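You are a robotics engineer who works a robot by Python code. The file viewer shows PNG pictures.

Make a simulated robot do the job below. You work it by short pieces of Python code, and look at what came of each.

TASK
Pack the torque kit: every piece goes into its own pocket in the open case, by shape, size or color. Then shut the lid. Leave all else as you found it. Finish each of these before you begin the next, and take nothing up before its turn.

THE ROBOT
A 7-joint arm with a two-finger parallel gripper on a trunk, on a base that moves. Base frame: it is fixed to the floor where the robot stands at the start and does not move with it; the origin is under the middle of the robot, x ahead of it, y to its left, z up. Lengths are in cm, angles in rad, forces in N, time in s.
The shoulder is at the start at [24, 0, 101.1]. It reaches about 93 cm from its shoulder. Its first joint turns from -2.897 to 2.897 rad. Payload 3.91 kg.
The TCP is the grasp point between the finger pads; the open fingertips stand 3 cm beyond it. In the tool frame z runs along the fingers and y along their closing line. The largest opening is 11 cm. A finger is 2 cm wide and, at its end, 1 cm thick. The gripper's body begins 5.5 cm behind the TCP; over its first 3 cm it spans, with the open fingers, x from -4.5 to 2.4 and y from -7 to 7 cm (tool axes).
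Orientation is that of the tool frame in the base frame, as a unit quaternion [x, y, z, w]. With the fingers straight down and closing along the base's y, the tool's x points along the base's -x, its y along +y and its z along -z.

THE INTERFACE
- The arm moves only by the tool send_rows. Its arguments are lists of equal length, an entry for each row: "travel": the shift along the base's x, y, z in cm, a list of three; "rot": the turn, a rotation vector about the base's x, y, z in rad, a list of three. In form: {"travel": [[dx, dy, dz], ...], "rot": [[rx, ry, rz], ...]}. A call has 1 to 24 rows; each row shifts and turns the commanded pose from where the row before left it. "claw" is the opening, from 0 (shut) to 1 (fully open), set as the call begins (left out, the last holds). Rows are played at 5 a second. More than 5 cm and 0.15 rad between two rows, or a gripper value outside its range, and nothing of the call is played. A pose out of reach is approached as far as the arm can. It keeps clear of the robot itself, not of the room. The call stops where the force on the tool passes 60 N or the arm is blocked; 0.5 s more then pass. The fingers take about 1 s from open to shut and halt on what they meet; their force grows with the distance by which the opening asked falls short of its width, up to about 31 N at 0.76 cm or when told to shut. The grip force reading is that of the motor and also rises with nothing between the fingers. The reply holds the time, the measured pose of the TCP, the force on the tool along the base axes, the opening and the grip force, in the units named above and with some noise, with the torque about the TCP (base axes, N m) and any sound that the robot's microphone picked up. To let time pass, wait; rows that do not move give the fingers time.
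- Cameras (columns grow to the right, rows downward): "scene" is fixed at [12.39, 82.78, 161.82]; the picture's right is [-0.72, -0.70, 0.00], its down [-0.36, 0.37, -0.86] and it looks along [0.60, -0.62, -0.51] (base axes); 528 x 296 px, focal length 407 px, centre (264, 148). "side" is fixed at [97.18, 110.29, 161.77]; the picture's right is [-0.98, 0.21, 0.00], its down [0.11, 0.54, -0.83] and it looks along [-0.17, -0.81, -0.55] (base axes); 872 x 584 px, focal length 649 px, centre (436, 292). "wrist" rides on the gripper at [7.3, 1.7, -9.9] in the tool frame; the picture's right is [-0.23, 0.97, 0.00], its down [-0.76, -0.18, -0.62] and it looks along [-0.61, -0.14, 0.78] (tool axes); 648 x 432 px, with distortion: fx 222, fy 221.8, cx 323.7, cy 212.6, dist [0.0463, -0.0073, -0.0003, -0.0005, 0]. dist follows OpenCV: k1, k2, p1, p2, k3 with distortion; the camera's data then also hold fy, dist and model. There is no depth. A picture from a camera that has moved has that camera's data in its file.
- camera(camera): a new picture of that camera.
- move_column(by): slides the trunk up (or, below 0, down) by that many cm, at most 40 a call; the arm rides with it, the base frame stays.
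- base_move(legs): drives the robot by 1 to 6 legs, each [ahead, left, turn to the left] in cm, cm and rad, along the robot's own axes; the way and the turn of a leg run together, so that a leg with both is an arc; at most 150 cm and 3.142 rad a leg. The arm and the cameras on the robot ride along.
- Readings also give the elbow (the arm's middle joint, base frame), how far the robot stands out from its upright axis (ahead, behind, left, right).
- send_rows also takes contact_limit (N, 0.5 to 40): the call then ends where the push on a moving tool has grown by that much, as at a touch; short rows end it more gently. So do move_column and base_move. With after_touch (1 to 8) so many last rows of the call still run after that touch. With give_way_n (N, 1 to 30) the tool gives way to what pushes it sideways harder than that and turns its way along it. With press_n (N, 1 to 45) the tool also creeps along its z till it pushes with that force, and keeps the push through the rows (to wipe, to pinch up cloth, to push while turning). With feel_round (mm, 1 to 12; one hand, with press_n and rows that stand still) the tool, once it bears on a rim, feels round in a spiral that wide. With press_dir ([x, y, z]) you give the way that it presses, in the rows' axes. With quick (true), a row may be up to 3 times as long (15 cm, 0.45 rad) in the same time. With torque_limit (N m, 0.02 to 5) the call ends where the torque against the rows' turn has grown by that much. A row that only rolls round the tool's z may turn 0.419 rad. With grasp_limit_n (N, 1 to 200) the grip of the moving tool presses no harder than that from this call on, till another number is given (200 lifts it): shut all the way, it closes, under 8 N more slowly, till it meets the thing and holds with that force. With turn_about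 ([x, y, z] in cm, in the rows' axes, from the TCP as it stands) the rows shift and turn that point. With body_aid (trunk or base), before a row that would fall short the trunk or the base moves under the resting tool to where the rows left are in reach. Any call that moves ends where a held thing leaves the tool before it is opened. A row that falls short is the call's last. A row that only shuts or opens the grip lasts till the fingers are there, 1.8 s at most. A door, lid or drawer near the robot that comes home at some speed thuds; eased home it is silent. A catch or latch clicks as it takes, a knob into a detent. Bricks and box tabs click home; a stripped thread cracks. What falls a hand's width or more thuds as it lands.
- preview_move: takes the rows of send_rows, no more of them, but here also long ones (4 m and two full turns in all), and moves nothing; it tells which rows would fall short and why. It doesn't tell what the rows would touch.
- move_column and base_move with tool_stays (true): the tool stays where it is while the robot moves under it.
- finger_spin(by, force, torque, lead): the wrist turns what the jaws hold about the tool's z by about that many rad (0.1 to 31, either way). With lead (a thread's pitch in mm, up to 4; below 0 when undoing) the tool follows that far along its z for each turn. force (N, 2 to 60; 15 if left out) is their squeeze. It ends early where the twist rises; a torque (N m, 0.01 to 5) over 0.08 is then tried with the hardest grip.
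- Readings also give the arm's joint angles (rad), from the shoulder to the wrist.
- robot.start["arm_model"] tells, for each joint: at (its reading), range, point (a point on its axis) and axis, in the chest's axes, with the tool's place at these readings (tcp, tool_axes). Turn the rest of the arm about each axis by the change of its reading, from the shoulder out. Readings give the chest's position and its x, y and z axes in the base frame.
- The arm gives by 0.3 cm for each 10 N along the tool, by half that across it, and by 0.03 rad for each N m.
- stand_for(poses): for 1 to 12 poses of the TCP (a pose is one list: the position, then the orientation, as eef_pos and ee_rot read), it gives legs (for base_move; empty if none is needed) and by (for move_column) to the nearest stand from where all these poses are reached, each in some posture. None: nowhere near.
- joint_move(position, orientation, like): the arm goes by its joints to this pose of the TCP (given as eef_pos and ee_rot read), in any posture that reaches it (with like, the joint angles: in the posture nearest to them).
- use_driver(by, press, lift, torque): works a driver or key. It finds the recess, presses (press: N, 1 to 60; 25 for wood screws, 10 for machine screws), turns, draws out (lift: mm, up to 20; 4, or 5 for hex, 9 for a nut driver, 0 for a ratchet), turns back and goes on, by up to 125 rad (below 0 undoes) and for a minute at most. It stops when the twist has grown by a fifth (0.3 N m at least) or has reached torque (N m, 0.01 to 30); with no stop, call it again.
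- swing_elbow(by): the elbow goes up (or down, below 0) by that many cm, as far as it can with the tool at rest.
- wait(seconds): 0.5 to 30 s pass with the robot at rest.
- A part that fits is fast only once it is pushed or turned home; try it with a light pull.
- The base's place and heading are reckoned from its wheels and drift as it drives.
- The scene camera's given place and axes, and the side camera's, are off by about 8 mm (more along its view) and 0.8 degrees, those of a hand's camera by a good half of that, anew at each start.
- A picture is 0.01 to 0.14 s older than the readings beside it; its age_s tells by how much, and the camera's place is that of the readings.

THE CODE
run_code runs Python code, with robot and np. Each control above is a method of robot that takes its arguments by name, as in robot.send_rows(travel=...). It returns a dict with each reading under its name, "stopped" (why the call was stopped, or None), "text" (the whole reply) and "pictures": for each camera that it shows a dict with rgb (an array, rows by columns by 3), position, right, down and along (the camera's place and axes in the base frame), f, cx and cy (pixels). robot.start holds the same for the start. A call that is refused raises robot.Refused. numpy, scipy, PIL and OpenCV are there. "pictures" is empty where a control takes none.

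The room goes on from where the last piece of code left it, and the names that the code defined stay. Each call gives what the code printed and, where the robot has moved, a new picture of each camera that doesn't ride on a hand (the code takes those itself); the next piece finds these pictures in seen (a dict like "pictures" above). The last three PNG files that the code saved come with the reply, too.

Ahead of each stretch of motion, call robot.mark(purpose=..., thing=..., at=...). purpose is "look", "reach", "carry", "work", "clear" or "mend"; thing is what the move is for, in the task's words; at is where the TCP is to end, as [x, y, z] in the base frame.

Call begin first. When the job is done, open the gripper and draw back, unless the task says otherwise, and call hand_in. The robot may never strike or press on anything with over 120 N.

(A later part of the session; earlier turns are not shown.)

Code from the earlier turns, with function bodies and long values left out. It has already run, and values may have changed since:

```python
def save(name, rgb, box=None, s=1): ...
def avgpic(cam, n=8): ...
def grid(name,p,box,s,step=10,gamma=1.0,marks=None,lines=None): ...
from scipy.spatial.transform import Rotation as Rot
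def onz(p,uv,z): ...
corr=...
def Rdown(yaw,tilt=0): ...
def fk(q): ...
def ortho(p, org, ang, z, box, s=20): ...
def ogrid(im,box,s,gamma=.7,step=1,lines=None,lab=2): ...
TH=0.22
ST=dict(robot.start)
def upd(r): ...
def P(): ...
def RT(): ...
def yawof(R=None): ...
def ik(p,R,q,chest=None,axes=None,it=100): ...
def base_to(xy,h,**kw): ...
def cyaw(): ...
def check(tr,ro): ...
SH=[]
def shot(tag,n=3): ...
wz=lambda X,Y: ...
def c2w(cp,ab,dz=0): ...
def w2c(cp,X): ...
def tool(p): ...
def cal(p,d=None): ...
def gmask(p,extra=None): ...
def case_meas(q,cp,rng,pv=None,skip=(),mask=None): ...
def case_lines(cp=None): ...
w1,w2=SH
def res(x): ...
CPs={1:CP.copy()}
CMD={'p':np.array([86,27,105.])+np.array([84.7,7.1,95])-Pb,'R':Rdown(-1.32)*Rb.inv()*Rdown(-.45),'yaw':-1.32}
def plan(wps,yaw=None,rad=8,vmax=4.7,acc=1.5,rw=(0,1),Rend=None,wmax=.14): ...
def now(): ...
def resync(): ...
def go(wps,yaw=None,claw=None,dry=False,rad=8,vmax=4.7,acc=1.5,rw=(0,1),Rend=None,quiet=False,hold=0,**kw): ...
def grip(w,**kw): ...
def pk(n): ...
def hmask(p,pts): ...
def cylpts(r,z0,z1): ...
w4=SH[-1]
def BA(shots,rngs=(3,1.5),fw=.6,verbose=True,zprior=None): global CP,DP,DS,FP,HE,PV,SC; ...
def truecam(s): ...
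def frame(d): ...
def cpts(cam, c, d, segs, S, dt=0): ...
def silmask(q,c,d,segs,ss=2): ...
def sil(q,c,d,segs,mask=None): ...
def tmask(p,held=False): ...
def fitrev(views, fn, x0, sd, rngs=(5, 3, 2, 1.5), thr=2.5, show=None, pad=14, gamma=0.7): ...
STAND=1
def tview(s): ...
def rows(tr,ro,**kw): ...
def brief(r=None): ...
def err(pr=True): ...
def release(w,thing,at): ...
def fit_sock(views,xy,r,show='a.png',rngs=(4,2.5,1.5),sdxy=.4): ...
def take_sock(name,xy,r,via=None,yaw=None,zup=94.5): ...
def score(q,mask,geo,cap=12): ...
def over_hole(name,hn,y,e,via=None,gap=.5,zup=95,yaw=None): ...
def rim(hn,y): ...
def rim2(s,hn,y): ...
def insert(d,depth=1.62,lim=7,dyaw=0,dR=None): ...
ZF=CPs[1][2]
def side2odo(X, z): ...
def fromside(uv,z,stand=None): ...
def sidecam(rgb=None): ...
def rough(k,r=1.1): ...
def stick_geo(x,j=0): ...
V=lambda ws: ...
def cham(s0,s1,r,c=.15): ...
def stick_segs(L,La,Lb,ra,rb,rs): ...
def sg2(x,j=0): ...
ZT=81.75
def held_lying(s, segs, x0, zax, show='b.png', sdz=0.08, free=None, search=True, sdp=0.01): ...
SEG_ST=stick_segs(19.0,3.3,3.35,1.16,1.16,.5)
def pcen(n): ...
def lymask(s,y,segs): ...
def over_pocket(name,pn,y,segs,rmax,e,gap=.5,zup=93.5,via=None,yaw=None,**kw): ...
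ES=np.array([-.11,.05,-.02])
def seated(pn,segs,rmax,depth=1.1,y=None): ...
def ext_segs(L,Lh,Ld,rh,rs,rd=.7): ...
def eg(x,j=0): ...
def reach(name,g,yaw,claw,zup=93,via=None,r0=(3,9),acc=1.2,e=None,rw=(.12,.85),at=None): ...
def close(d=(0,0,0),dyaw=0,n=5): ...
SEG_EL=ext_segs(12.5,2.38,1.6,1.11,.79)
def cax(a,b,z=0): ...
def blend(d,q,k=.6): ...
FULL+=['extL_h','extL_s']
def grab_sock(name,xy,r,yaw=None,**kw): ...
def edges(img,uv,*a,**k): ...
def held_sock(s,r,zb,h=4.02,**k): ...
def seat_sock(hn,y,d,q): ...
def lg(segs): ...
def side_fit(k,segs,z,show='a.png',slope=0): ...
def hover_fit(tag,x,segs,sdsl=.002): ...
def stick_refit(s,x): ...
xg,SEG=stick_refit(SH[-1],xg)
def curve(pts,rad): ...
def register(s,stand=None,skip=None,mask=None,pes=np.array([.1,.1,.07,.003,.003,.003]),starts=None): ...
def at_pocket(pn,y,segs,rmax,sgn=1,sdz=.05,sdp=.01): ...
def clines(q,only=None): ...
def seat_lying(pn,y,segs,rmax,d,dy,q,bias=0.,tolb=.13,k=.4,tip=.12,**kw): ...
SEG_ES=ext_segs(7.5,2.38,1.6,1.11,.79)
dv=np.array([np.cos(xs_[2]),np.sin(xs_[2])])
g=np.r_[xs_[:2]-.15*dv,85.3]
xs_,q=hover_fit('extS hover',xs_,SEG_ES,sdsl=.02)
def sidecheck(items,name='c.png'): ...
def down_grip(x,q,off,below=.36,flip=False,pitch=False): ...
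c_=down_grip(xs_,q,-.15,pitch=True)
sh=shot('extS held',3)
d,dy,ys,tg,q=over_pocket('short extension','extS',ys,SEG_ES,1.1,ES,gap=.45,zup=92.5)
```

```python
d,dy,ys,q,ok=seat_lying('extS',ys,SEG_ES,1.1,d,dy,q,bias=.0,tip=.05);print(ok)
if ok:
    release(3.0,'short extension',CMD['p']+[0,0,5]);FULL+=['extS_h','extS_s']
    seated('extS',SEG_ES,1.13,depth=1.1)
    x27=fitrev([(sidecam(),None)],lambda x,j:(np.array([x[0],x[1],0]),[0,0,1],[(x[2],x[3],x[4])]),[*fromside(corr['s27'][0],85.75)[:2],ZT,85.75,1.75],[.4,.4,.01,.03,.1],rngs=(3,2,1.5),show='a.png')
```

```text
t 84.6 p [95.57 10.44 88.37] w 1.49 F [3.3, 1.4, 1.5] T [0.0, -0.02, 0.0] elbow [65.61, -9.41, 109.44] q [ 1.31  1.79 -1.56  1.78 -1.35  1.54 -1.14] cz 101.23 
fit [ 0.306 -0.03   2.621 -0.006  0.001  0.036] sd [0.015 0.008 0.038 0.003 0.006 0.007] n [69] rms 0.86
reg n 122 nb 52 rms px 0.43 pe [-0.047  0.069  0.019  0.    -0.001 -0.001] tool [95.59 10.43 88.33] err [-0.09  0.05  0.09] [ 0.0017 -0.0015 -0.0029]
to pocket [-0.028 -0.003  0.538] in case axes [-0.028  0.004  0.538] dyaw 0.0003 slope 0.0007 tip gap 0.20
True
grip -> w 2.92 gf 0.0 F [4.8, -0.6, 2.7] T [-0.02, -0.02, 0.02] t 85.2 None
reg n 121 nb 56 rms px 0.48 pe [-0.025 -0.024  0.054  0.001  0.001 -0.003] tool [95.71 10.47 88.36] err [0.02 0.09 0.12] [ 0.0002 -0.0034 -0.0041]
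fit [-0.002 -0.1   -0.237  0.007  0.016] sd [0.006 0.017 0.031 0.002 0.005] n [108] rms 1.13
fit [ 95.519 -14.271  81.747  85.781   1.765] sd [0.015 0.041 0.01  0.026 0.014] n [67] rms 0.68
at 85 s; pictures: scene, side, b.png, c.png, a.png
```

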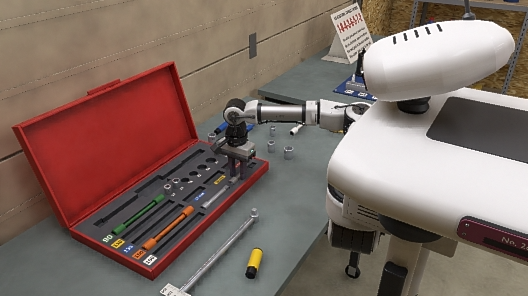

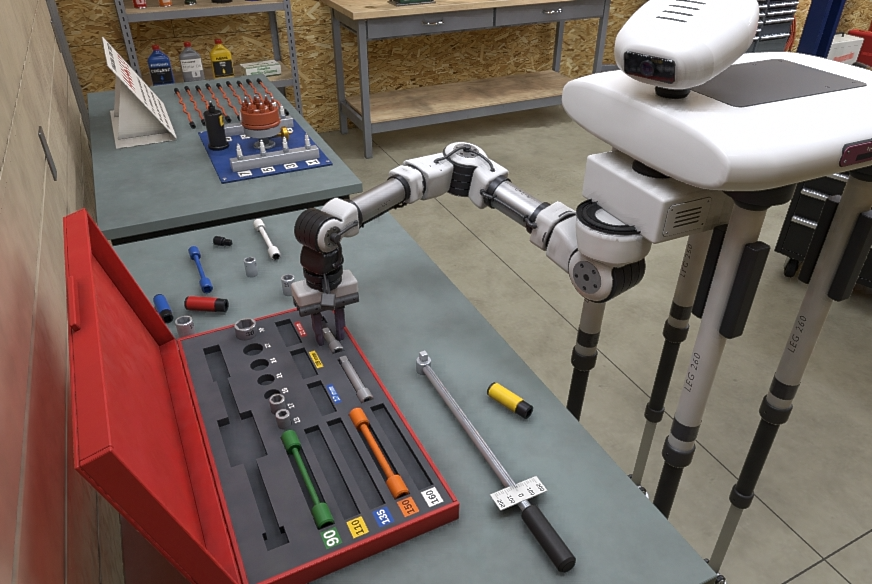

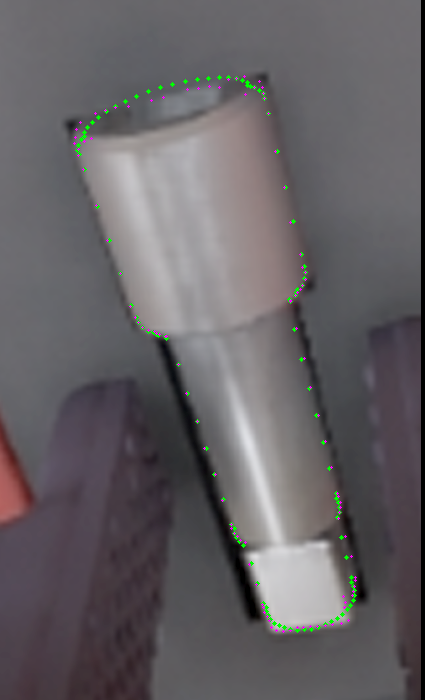

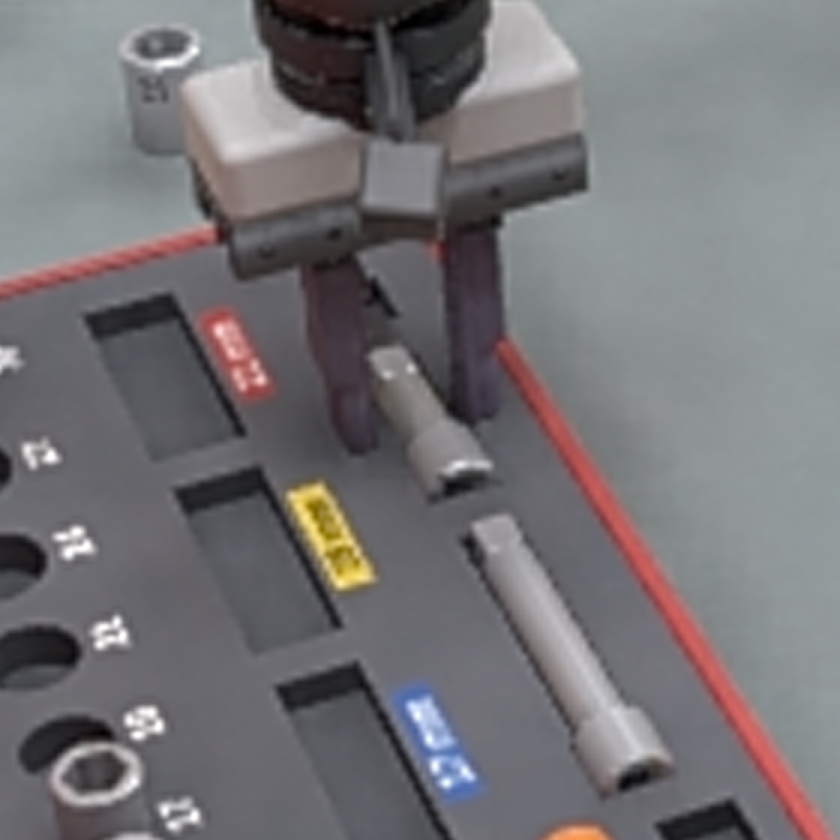

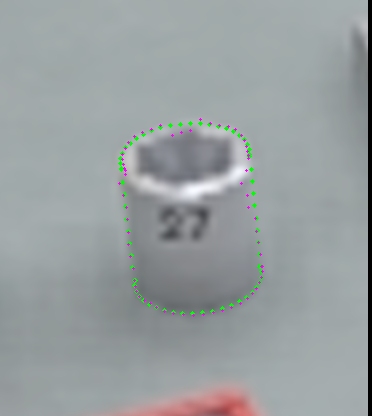

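```python
y27=grab_sock('27 mm socket',x27[:2],1.77,zup=93.5,r0=(3.5,6))
assert 3.3<ST['gripper_width']<3.7
d,y27=over_hole('27 mm socket','h27',y27,ES,zup=95.5);q=truecam(SH[-1]);print('blend',blend(d,q))
```

```text
11 rows t 87.9 p [ 95.59 -14.14  87.25] w 5.52 F [0.1, 0.1, -0.5] T [0.0, 0.0, 0.0] elbow [59.42, -13.04, 106.36] q [ 1.51  1.72 -1.58  1.36 -1.43  1.59 -1.75] cz 101.22 
grip -> w 3.5 gf 31.4 F [0.5, 0.4, 0.6] T [0.03, -0.02, 0.01] t 88.8 None
reg n 0 nb 0 rms px 0.00 pe [0. 0. 0. 0. 0. 0.] tool [ 95.57 -14.43  87.13] err [-0.1  -0.08 -0.22] [ 0.0018 -0.0034 -0.0039]
fit [ 0.145 -0.028  5.462 -0.004  0.     1.757] sd [0.026 0.011 0.042 0.006 0.003 0.009] n [39] rms 0.52
12 rows t 91.6 p [110.19   9.75  90.88] w 3.52 F [0.7, -0.3, -1.3] T [-0.01, 0.0, -0.02] elbow [75.52, 0.15, 108.02] q [ 0.92  1.77 -1.6   1.07 -1.39  1.64 -1.44] cz 101.22 
reg n 153 nb 57 rms px 0.35 pe [-0.042 -0.045  0.04  -0.001 -0.005 -0.002] tool [110.22   9.87  90.93] err [-0.02 -0.18 -0.21] [ 0.0003 -0.0066 -0.0067]
fit [ 0.141 -0.039  5.465 -0.002 -0.002  1.763] sd [0.016 0.008 0.019 0.005 0.003 0.007] n [40] rms 0.66
to hole [-0.112  0.238 -0.309]
blend [-0.06103662  0.09794348 -0.42151146]
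at 92 s; pictures: scene, side, a.png, b.png, c.png
```

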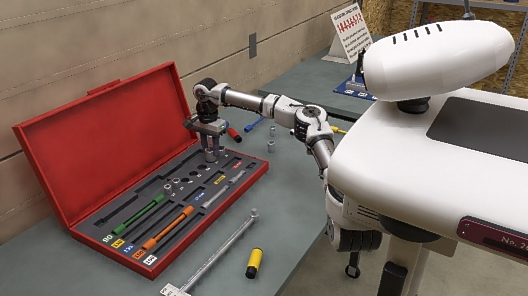

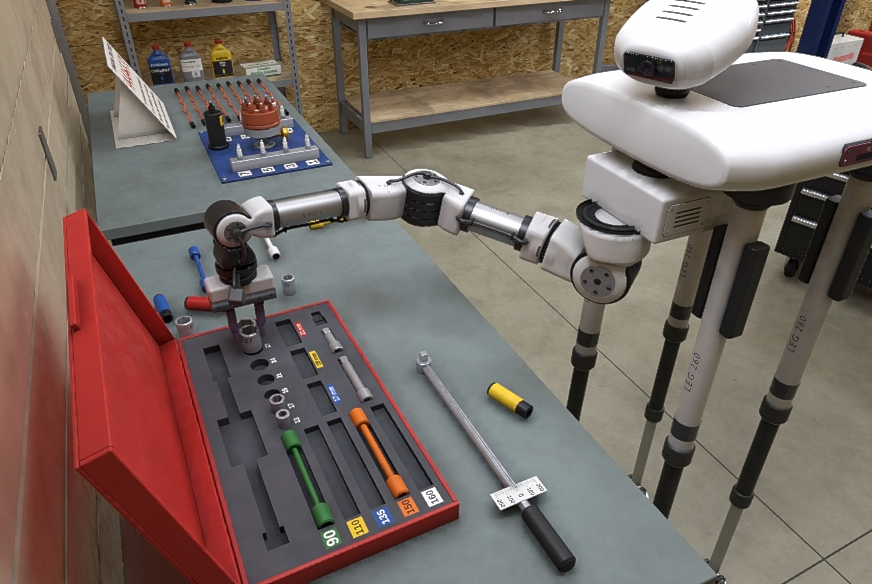

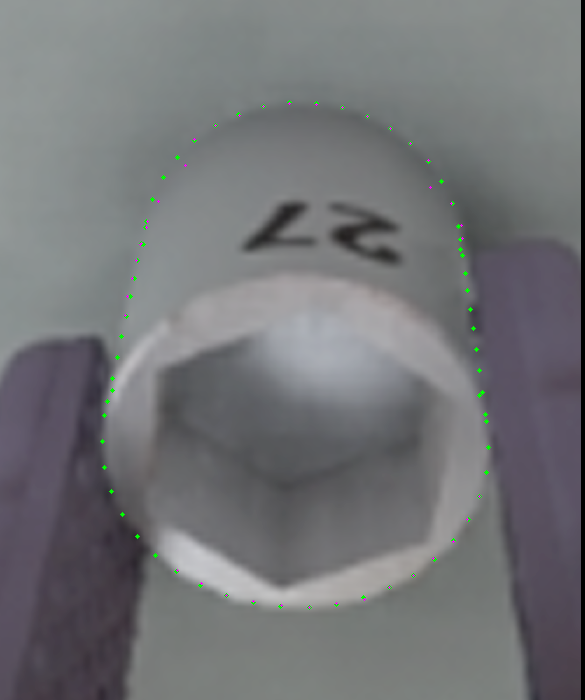

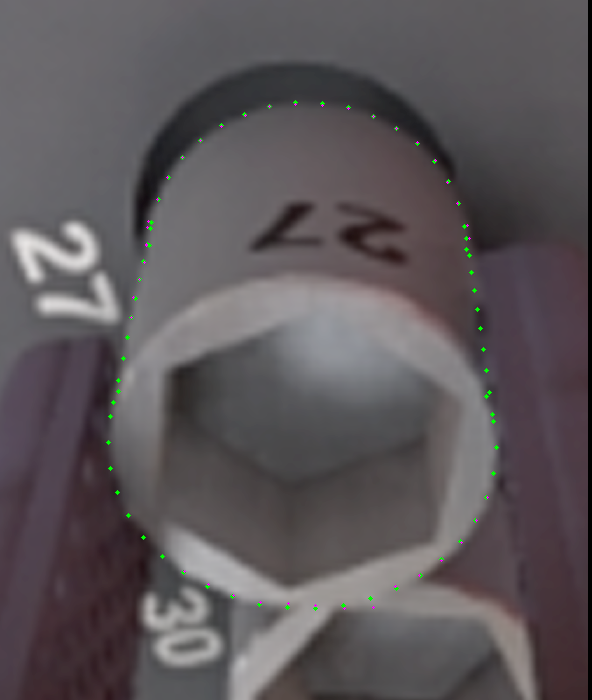

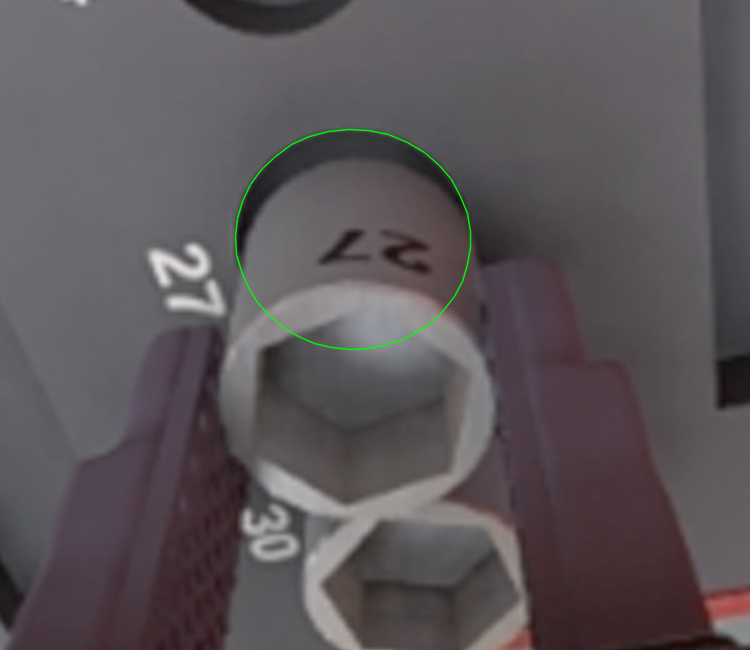

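```python
d,y27,q,ok=seat_sock('h27',y27,d,q);print(ok)
def side_sock(k,r,show='a.png'):
    return fitrev([(sidecam(),None)],lambda x,j:(np.array([x[0],x[1],0]),[0,0,1],[(x[2],x[3],x[4])]),[*fromside(corr[k][0],85.75)[:2],ZT,85.75,r],[.4,.4,.01,.03,.1],rngs=(3,2,1.5),show=show)
x21=side_sock('s21',1.4)
```

```text
t 92.4 p [110.08   9.98  91.03] w 3.52 F [0.2, -0.2, -2.0] T [0.02, -0.02, -0.03] elbow [75.5, 0.02, 107.94] q [ 0.92  1.77 -1.6   1.08 -1.38  1.64 -1.44] cz 101.22 
reg n 147 nb 52 rms px 0.35 pe [-0.094  0.045  0.044 -0.    -0.005 -0.001] tool [110.15  10.1   90.97] err [-0.02 -0.07 -0.01] [ 0.0002 -0.0074 -0.0057]
fit [ 0.141 -0.037  5.471 -0.002 -0.002  1.763] sd [0.016 0.008 0.019 0.005 0.003 0.007] n [40] rms 0.52
to hole [-0.051  0.008 -0.348]
t 94.0 p [110.05  10.06  89.11] w 3.52 F [1.0, 0.6, -2.1] T [0.01, -0.02, 0.03] elbow [75.68, -0.2, 107.32] q [ 0.93  1.74 -1.61  1.1  -1.4   1.61 -1.43] cz 101.22 
reg n 144 nb 50 rms px 0.41 pe [-0.06   0.004  0.008  0.    -0.004 -0.001] tool [110.05  10.06  89.04] err [-0.09 -0.09  0.03] [ 0.0015 -0.0069 -0.0059]
to hole [0.05 0.04 1.58]
True
fit [103.066 -13.018  81.752  85.734   1.408] sd [0.015 0.042 0.01  0.027 0.014] n [66] rms 0.77
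at 94 s; pictures: scene, side, b.png, c.png, a.png
```

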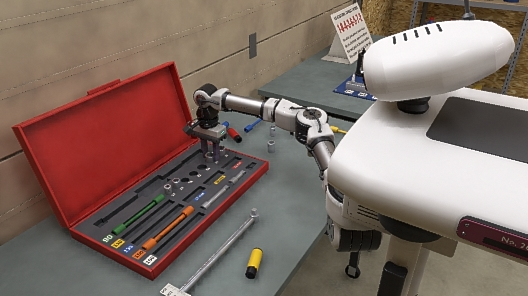

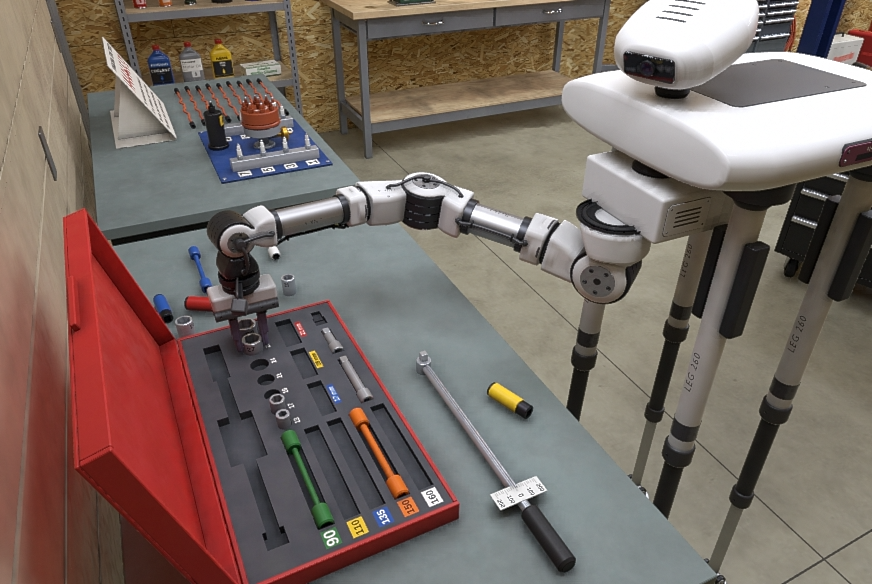

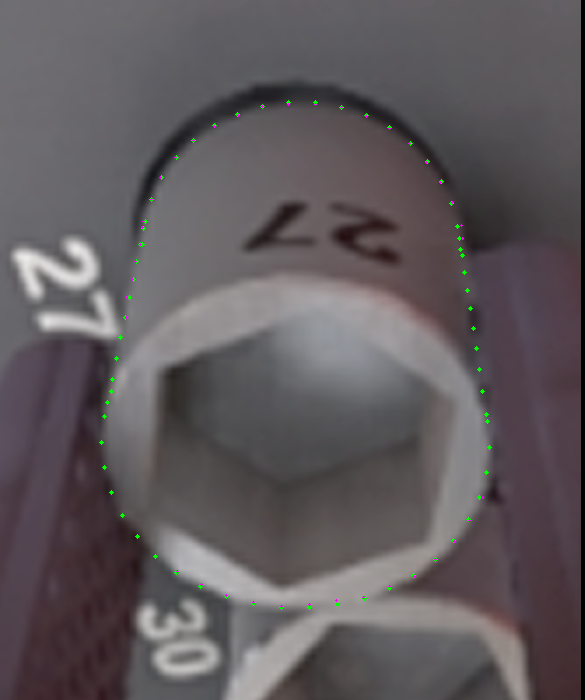

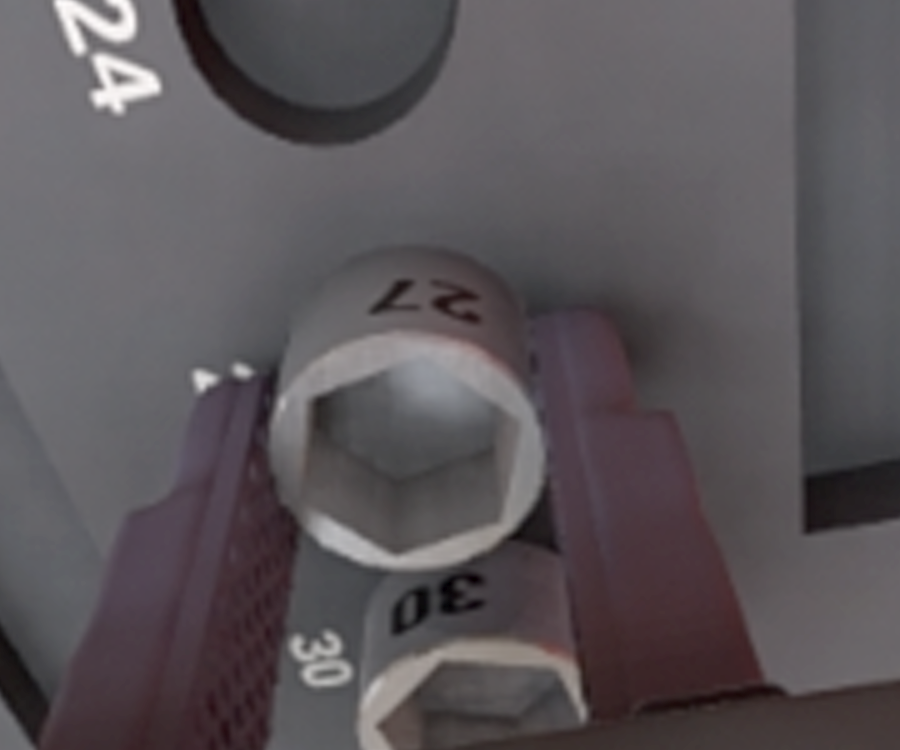

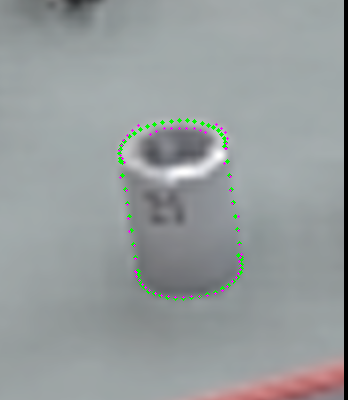

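```python
release(4.7,'27 mm socket',CMD['p']+[0,0,5]);FULL.append('h27')
y21=grab_sock('21 mm socket',x21[:2],1.4,zup=94.5,r0=(3.5,6))
assert 2.6<ST['gripper_width']<2.95
d,y21=over_hole('21 mm socket','h21',y21,ES,zup=95.7,gap=.55);q=truecam(SH[-1]);print('blend',blend(d,q))
if np.hypot(*d[:2])<.45: d,y21,q,ok=seat_sock('h21',y21,d,q);print(ok)
```

```text
grip -> w 4.7 gf 0.0 F [1.0, 0.5, -0.4] T [0.01, -0.05, 0.02] t 94.8 None
11 rows t 97.5 p [103.33 -12.97  87.53] w 4.81 F [-0.7, -0.7, -0.4] T [-0.01, 0.0, 0.02] elbow [67.35, -8.78, 105.97] q [ 1.25  1.71 -1.61  1.02 -1.43  1.61 -1.84] cz 101.22 
grip -> w 2.74 gf 30.7 F [0.1, 0.3, 0.2] T [0.0, 0.01, -0.02] t 98.4 None
reg n 0 nb 0 rms px 0.00 pe [0. 0. 0. 0. 0. 0.] tool [103.41 -12.91  87.45] err [0.19 0.19 0.1 ] [ 0.0011 -0.0009 -0.0032]
fit [ 0.122 -0.02   5.693 -0.     0.     1.407] sd [0.026 0.013 0.044 0.005 0.003 0.009] n [36] rms 0.56
13 rows t 101.4 p [107.87  19.31  91.24] w 2.74 F [0.0, -1.0, -1.2] T [0.02, -0.01, -0.01] elbow [76.16, 1.83, 108.79] q [ 0.87  1.79 -1.58  1.25 -1.36  1.62 -1.21] cz 101.22 
reg n 124 nb 33 rms px 0.44 pe [-0.037  0.071 -0.008  0.001 -0.004  0.001] tool [107.85  19.32  91.21] err [-0.01  0.03 -0.2 ] [ 0.0023 -0.0069 -0.0034]
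fit [ 0.11  -0.042  5.694 -0.002 -0.001  1.424] sd [0.016 0.009 0.02  0.005 0.003 0.007] n [37] rms 0.58
to hole [-0.118  0.019 -0.367]
blend [-0.05987064  0.01018718 -0.47652773]
t 102.0 p [107.65  19.21  91.27] w 2.74 F [0.3, 1.0, -1.3] T [-0.01, -0.01, 0.02] elbow [76.16, 1.53, 108.98] q [ 0.87  1.79 -1.58  1.26 -1.36  1.62 -1.21] cz 101.22 
reg n 124 nb 34 rms px 0.50 pe [-0.078  0.     0.171  0.002 -0.003  0.002] tool [107.72  19.3   91.18] err [-0.07  0.01 -0.02] [ 0.002  -0.0055 -0.0036]
fit [ 0.104 -0.03   5.697 -0.004 -0.     1.427] sd [0.016 0.008 0.02  0.005 0.003 0.007] n [37] rms 0.50
to hole [ 0.005  0.037 -0.335]
t 103.7 p [107.9   19.39  89.38] w 2.74 F [-0.2, -0.6, -1.2] T [-0.03, -0.01, 0.01] elbow [76.23, 1.29, 108.13] q [ 0.87  1.77 -1.6   1.27 -1.38  1.6  -1.2 ] cz 101.22 
reg n 123 nb 34 rms px 0.48 pe [-0.144  0.05   0.027  0.003 -0.005 -0.   ] tool [107.79  19.4   89.3 ] err [-0.02  0.08  0.05] [ 0.0027 -0.0071 -0.0045]
to hole [-0.07 -0.06  1.55]
True
at 104 s; pictures: scene, side, a.png, b.png, c.png
```

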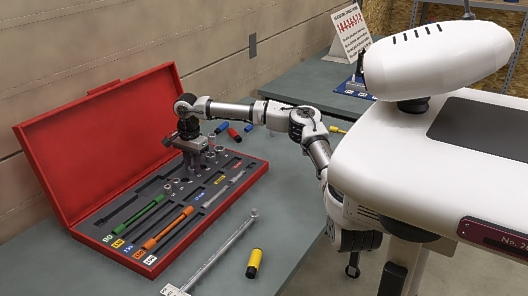

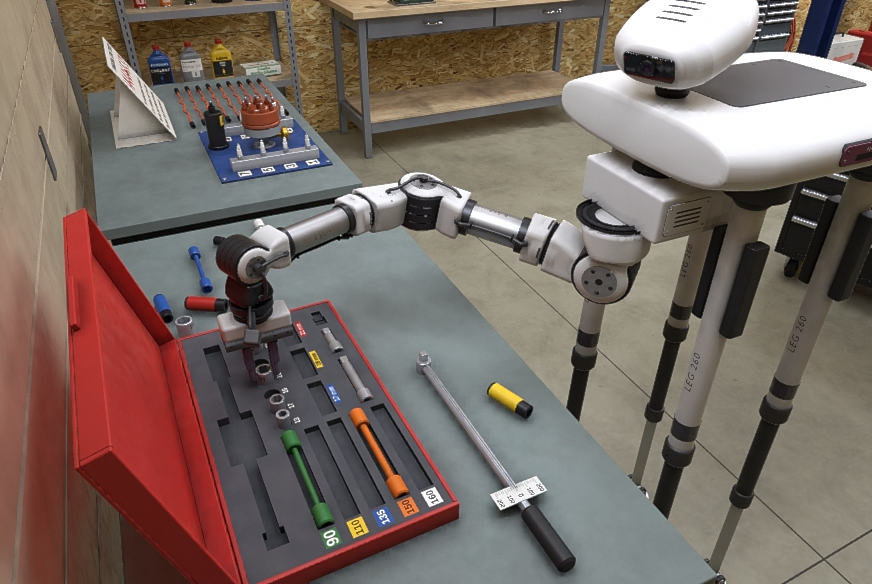

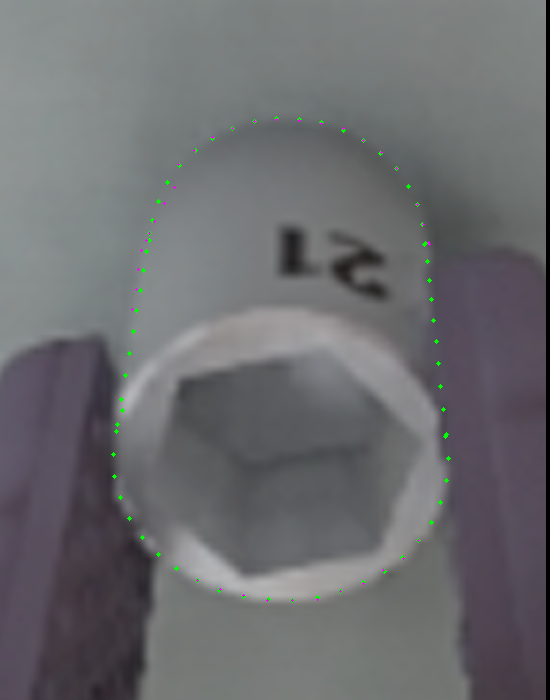

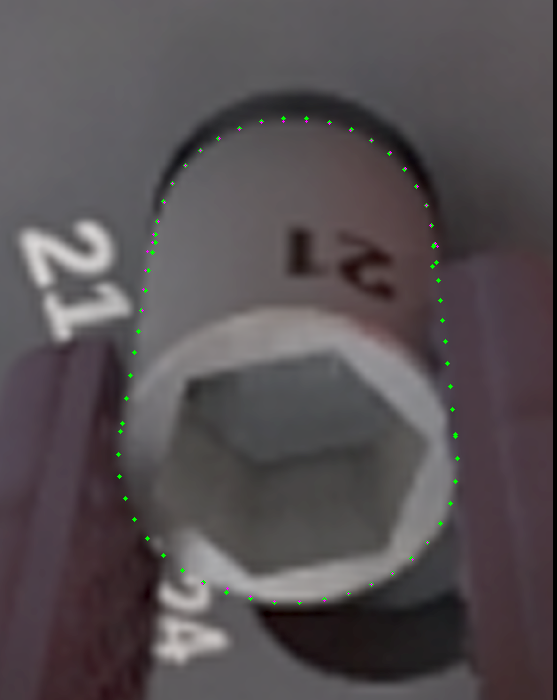

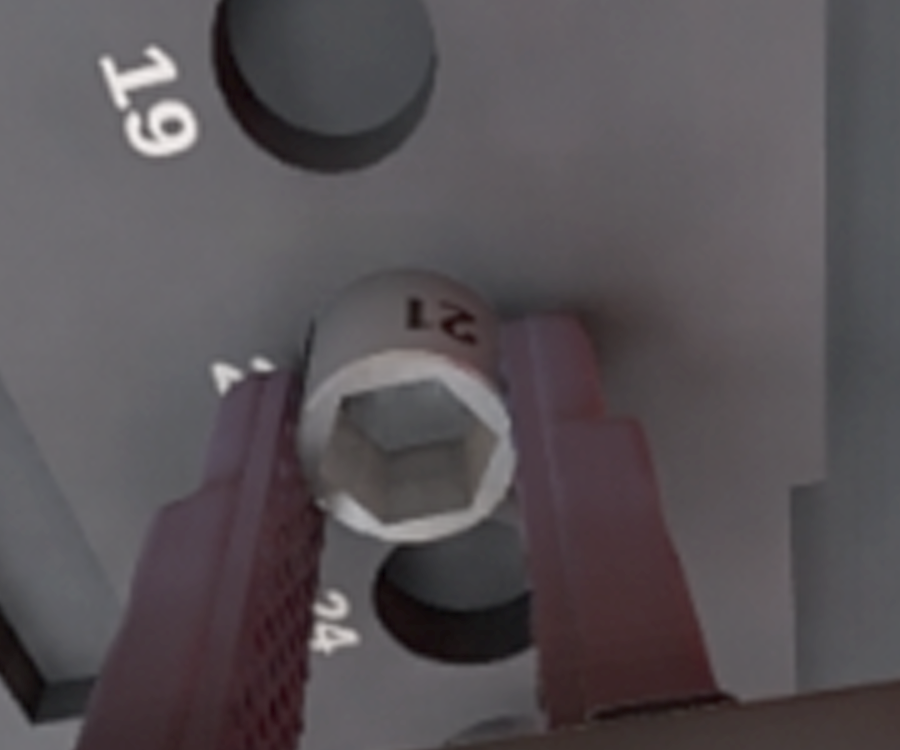

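```python
Uv=np.array([np.cos(TH),np.sin(TH)]);Vv=np.array([-np.sin(TH),np.cos(TH)])
uvw=lambda u,v,z:np.r_[u*Uv+v*Vv,z]
release(4.2,'21 mm socket',CMD['p']+[0,0,5]);FULL.append('h21')
p=CMD['p'];T=uvw(101,-2,99)
robot.mark(purpose='clear',thing='21 mm socket',at=[float(v) for v in T])
go([(p[0],p[1],96),T],rad=[(3.5,5)],acc=1.3)
before=(P().copy(),np.array(ST['robot x, y, heading']),CMD['p'].copy(),np.array(ST['chest position']),np.array(ST['chest axes']))
robot.mark(purpose='reach',thing='19 mm socket',at=[111.2,-22.5,87.3])
B2=35*Uv-20*Vv
r=base_to(B2,before[1][2]);print(r['text'])
s=shot('stand2',5);save('a.png',s['rgb'],(0,0,648,300),2.4)
```

```text
grip -> w 4.23 gf 0.0 F [0.3, -0.4, -0.1] T [-0.02, 0.02, -0.03] t 104.5 None
7 rows t 106.3 p [98.81 19.97 99.18] w 4.23 F [-0.2, 0.2, 1.3] T [0.02, 0.01, 0.01] elbow [71.11, -2.44, 114.26] q [ 1.06  1.94 -1.45  1.58 -1.21  1.68 -1.04] cz 101.12 
leg [  9.45 -29.95   0.  ]
time: 109.3
eef_pos: [114.08, -8.24, 99.04]
ee_rot: [0.621, 0.784, 0.0, 0.003]
force: [-0.3, -0.2, -0.4]
ft_torque: [-0.03, -0.04, 0.02]
gripper_width: 4.23
gripper_force: 0.0
joint angles: [1.059, 1.936, -1.447, 1.581, -1.204, 1.681, -1.038]
elbow: [86.39, -30.55, 114.2]
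trunk travel left (down, up): [-52.6, 15.7]
robot x, y, heading: [38.65, -11.85, 0.193]
stands out: [81.0, 34.0, 34.0, 34.9]
chest position: [51.94, -9.46, 101.12]
chest axes: [[0.9805, 0.1966, 0.0], [-0.1966, 0.9805, -0.0003], [0.0, 0.0003, 1.0]]
at 109 s; pictures: scene, side, a.png
```

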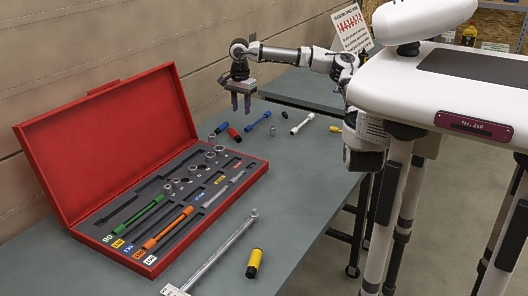

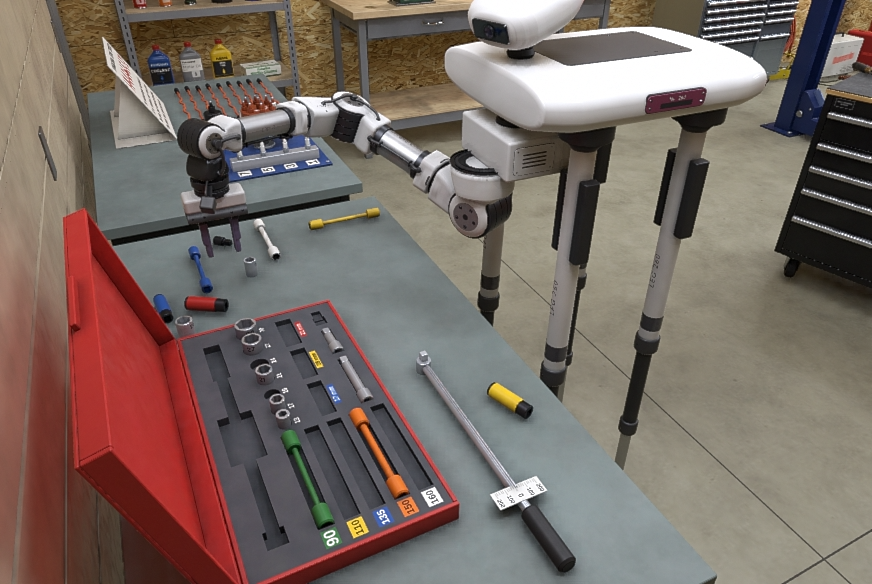

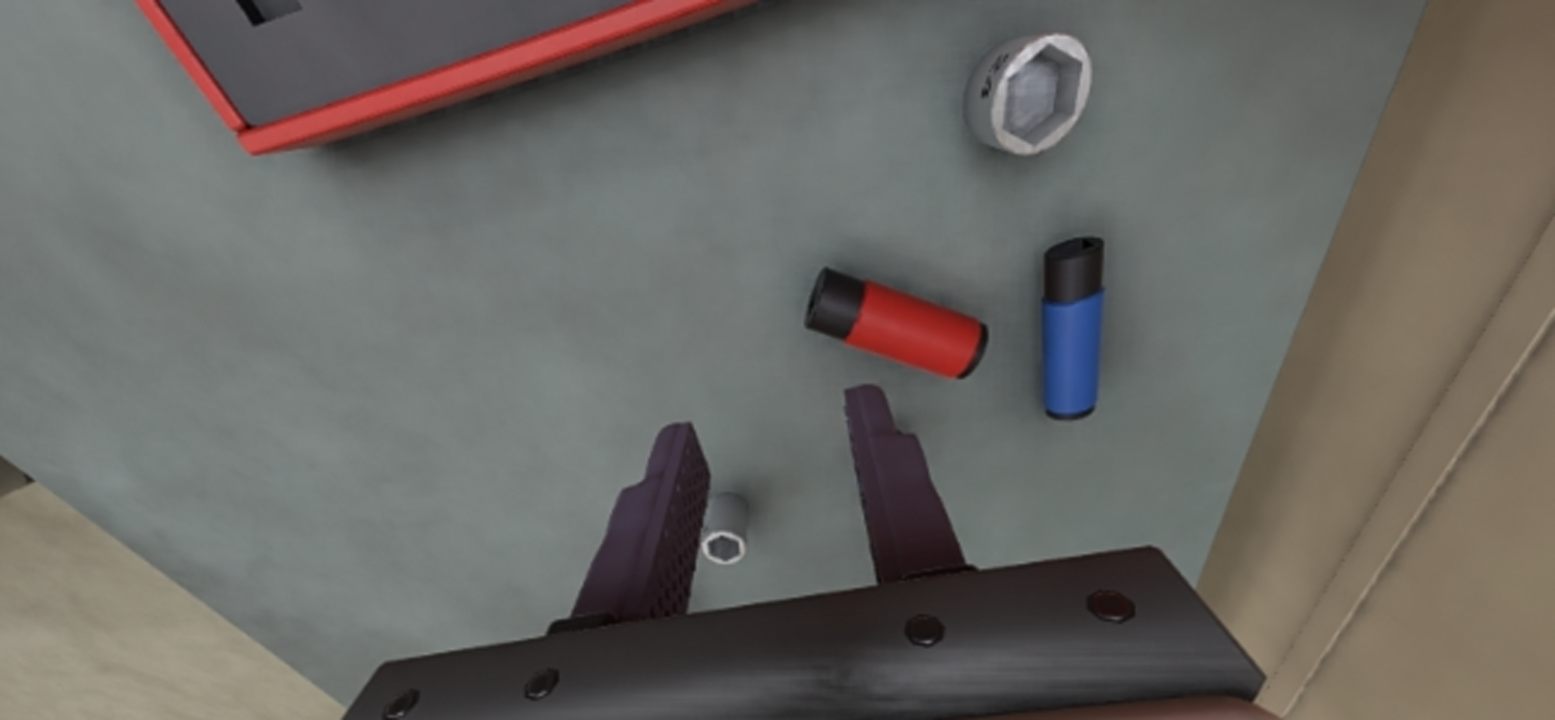

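```python
s2=SH[-1]
def carry_cmd(before):
    A0,A1=before[4],np.array(ST['chest axes']);dth=np.arctan2(A1[0,1],A1[0,0])-np.arctan2(A0[0,1],A0[0,0]);Rz=Rot.from_rotvec([0,0,dth])
    p=Rz.apply(before[2]-before[3])+np.array(ST['chest position']);p[2]=before[2][2]
    CMD['p']=p;CMD['R']=Rz*CMD['R'];CMD['yaw']+=dth;print('cmd',p.round(2),'measured',P(),dth)
carry_cmd(before)
def wsegs(r,L=8.5): return [(-L/2,L/2,r-.2),(-L/2+.15,L/2-.1,r-.08),(-L/2+.35,L/2-2.3,r)]
sockfn=lambda x,j:(np.array([x[0],x[1],0]),[0,0,1],[(x[2],x[3],x[4])])
old={}
old['s19']=side_sock('s19',1.28,None)
old['s24']=fitrev([(truecam(w4),tmask(w4))],sockfn,[*fromside(corr['s24'][0],85.75)[:2],ZT,85.75,1.58],[.4,.4,.01,.02,.05],rngs=(4,2.5,1.5))
SEG_W={'red':wsegs(1.45),'yellow':wsegs(1.33),'blue':wsegs(1.2)}
for k,r_ in(('red',1.45),('blue',1.2)):
    c,a,L=rough(k+'W',r_);old[k]=fitrev([(sidecam(),None),(truecam(w2),tmask(w2))],lg(SEG_W[k]),[c[0],c[1],a,ZT+r_,0,0],[.5,.5,.08,.01,.001,.04],rngs=(4,3,2,1.5),show='a.png' if k=='red' else 'b.png')
q=cal(s2);new={}
new['s19']=fitrev([(q,tmask(s2))],sockfn,[*onz(q,wz(724,547),85.75)[:2],ZT,85.75,1.28],[.4,.4,.01,.02,.05],rngs=(3,2,1.5))
new['s24']=fitrev([(q,tmask(s2))],sockfn,[*onz(q,wz(1040,93),85.75)[:2],ZT,85.75,1.58],[.4,.4,.01,.02,.05],rngs=(3,2,1.5))
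sh_=new['s24'][:2]-old['s24'][:2]
for k in('red','blue'):
    x0=old[k].copy();x0[:2]+=sh_;new[k]=fitrev([(q,tmask(s2))],lg(SEG_W[k]),x0,[.5,.5,.08,.01,.001,.04],rngs=(5,3,2,1.5),show='c.png')
A=[old[k][:2] for k in old];B=[new[k][:2] for k in old]
pa=pk('adapter_s');A.append(c2w(CPs[1],(pa[0],pa[2]))[:2]);B.append(onz(q,wz(252,26),ZF)[:2])
A=np.array(A);B=np.array(B);print((B-A).round(2))
```

```text
cmd [114.52  -8.35  99.  ] measured [114.08  -8.24  99.04] -0.013375108475798397
fit [111.316 -22.546  81.748  85.766   1.311] sd [0.015 0.042 0.01  0.025 0.014] n [70] rms 0.60
fit [123.649  -1.433  81.755  85.728   1.595] sd [0.02  0.022 0.01  0.019 0.011] n [44] rms 0.97
fit [120.242  -9.943   2.821  83.175   0.001   0.035] sd [0.01  0.011 0.002 0.007 0.001 0.005] n [176, 135] rms 0.73
fit [129.156 -10.615   1.88   82.96   -0.001   0.086] sd [0.009 0.012 0.002 0.007 0.001 0.004] n [176, 111] rms 0.79
fit [111.168 -22.341  81.749  85.756   1.31 ] sd [0.024 0.022 0.01  0.019 0.018] n [42] rms 0.58
fit [123.352  -1.063  81.749  85.755   1.588] sd [0.01  0.005 0.01  0.019 0.005] n [64] rms 0.68
fit [120.129  -9.745   2.83   83.181   0.      0.037] sd [0.008 0.007 0.002 0.01  0.001 0.005] n [117] rms 0.66
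fit [128.937 -10.371   1.895  82.965  -0.001   0.06 ] sd [0.008 0.007 0.002 0.01  0.001 0.005] n [127] rms 0.66
[[-0.15  0.2 ]
 [-0.3   0.37]
 [-0.11  0.2 ]
 [-0.22  0.24]
 [-0.14  0.08]]
at 109 s; pictures: a.png, b.png, c.png
```

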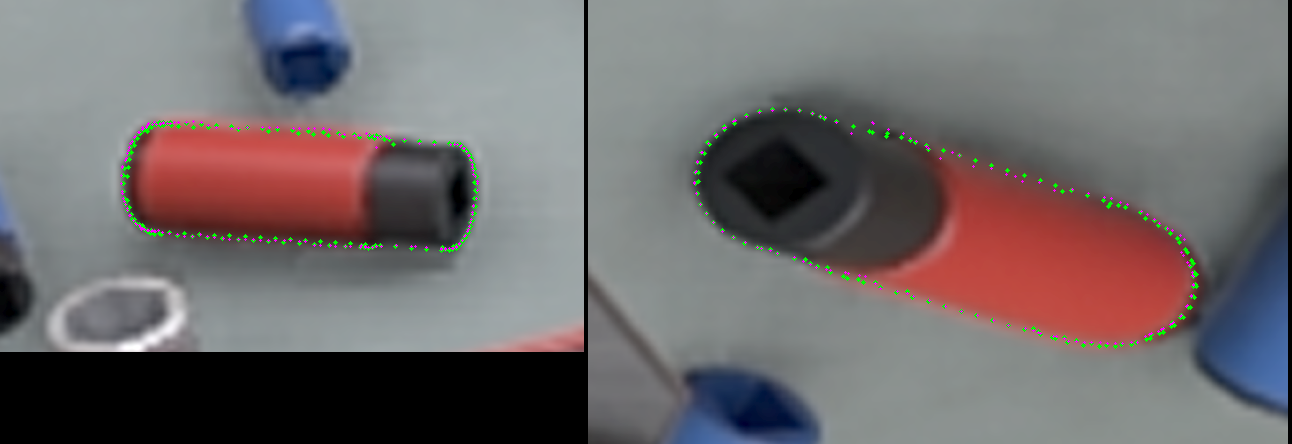

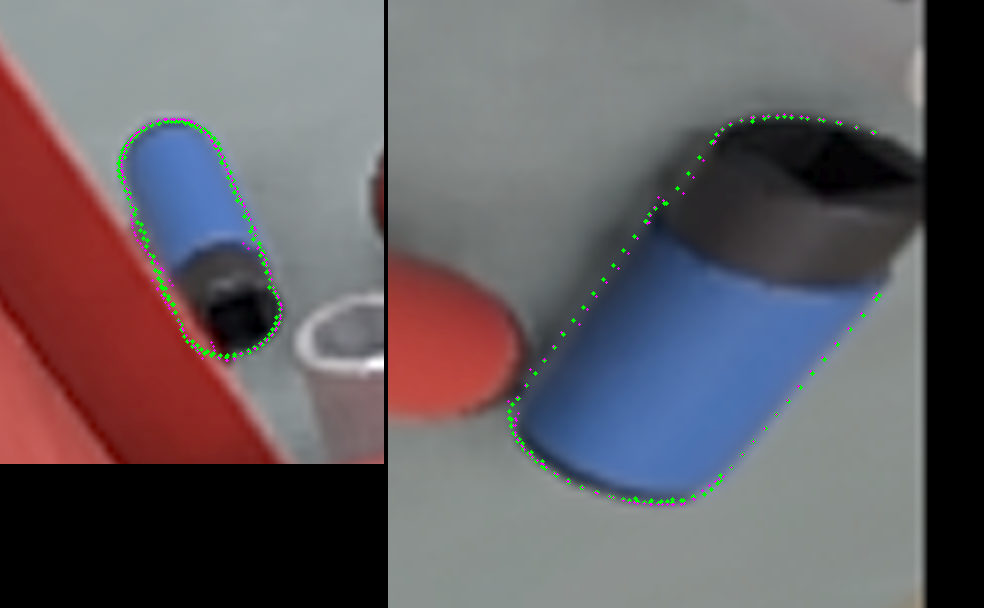

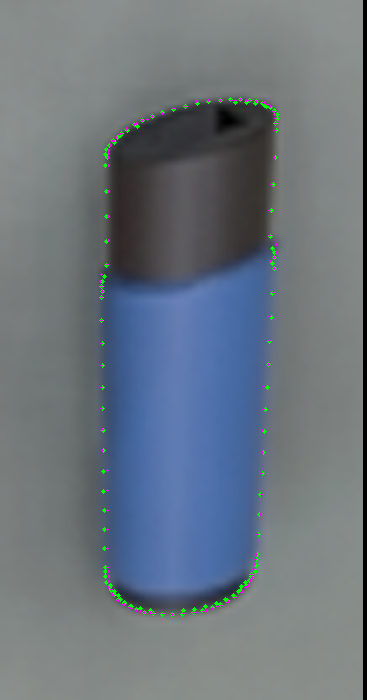

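```python
def rigid(A,B):
    a,b=A.mean(0),B.mean(0);H=(A-a).T@(B-b);th=np.arctan2(H[0,1]-H[1,0],H[0,0]+H[1,1]);R=np.array([[np.cos(th),-np.sin(th)],[np.sin(th),np.cos(th)]]);return th,lambda X:(np.array(X)-a)@R.T+b
th,f=rigid(A,B);print(th)
CPs[2]=np.r_[f(CPs[1][:2]),CPs[1][2],CPs[1][3]+th];STAND=2;YAW0=CPs[2][3]-np.pi/2;s2['stand']=2
xy=new['s19'][:2]
robot.mark(purpose='reach',thing='19 mm socket',at=[float(xy[0]),float(xy[1]),87.3])
e=np.array([-.25,.08,-.03])
go([(xy[0]-e[0],xy[1]-e[1],95),(xy[0]-e[0],xy[1]-e[1],87.3-e[2])],yaw=YAW0,rad=[(12,4.5)],acc=1.1,claw=4.6)
print('err',P()-CMD['p'])
grip(0);s=shot('s19 held',3);zt=.5*(cal(s)['t'][2]+P()[2]-.05)
y19=held_sock(s,ST['gripper_width']/2+.02,zt-ZT,show='a.png')
assert 2.35<ST['gripper_width']<2.7
H=c2w(CPs[2],pk('h19')[:2]);T=H+[0,0,.9]-Rdown(YAW0).apply(y19[:3])-e
robot.mark(purpose='carry',thing='19 mm socket',at=[float(T[0]),float(T[1]),89.2])
p=CMD['p'];go([(p[0],p[1],96),(T[0],T[1],96),T],rad=[(3,9),(9,2)],acc=1.2)
s=shot('h19 rim',4);q=register(s,mask=hmask(s,cylpts(1.8,1,5.8)),pes=np.array([.4,.4,.07,.003,.003,.01]));print('P-CMD',P()-CMD['p'])
grid('c.png',q,(100,0,600,260),3,step=0,gamma=.7,lines=clines(q))
```

```text
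0.005277051350653464
9 rows t 111.4 p [110.87 -22.55  87.35] w 4.58 F [-0.2, 0.7, 0.2] T [0.01, -0.02, 0.0] elbow [78.45, -39.23, 107.83] q [ 1.38  1.76 -1.56  1.74 -1.39  1.55 -1.25] cz 101.12 
err [-0.54807159 -0.1289712   0.02      ]
grip -> w 2.56 gf 30.7 F [-0.3, 0.8, 0.1] T [0.01, 0.0, 0.0] t 112.6 None
fit [ 0.219  0.007  5.533 -0.003 -0.     1.286] sd [0.028 0.013 0.045 0.005 0.003 0.009] n [35] rms 0.65
16 rows t 116.3 p [106.27  23.55  91.56] w 2.56 F [-0.3, 0.3, -1.1] T [0.01, -0.02, 0.01] elbow [95.98, -11.11, 111.53] q [ 0.4   1.87 -1.58  1.6  -1.28  1.55 -0.43] cz 101.19 
reg n 118 nb 39 rms px 0.38 pe [-0.392  0.12   0.109  0.002 -0.001  0.004] tool [105.98  23.73  91.49] err [-0.65  0.26 -0.13] [ 0.0014 -0.0066 -0.0023]
P-CMD [-0.36099342  0.07877132 -0.05415758]
at 116 s; pictures: scene, side, a.png, c.png
```

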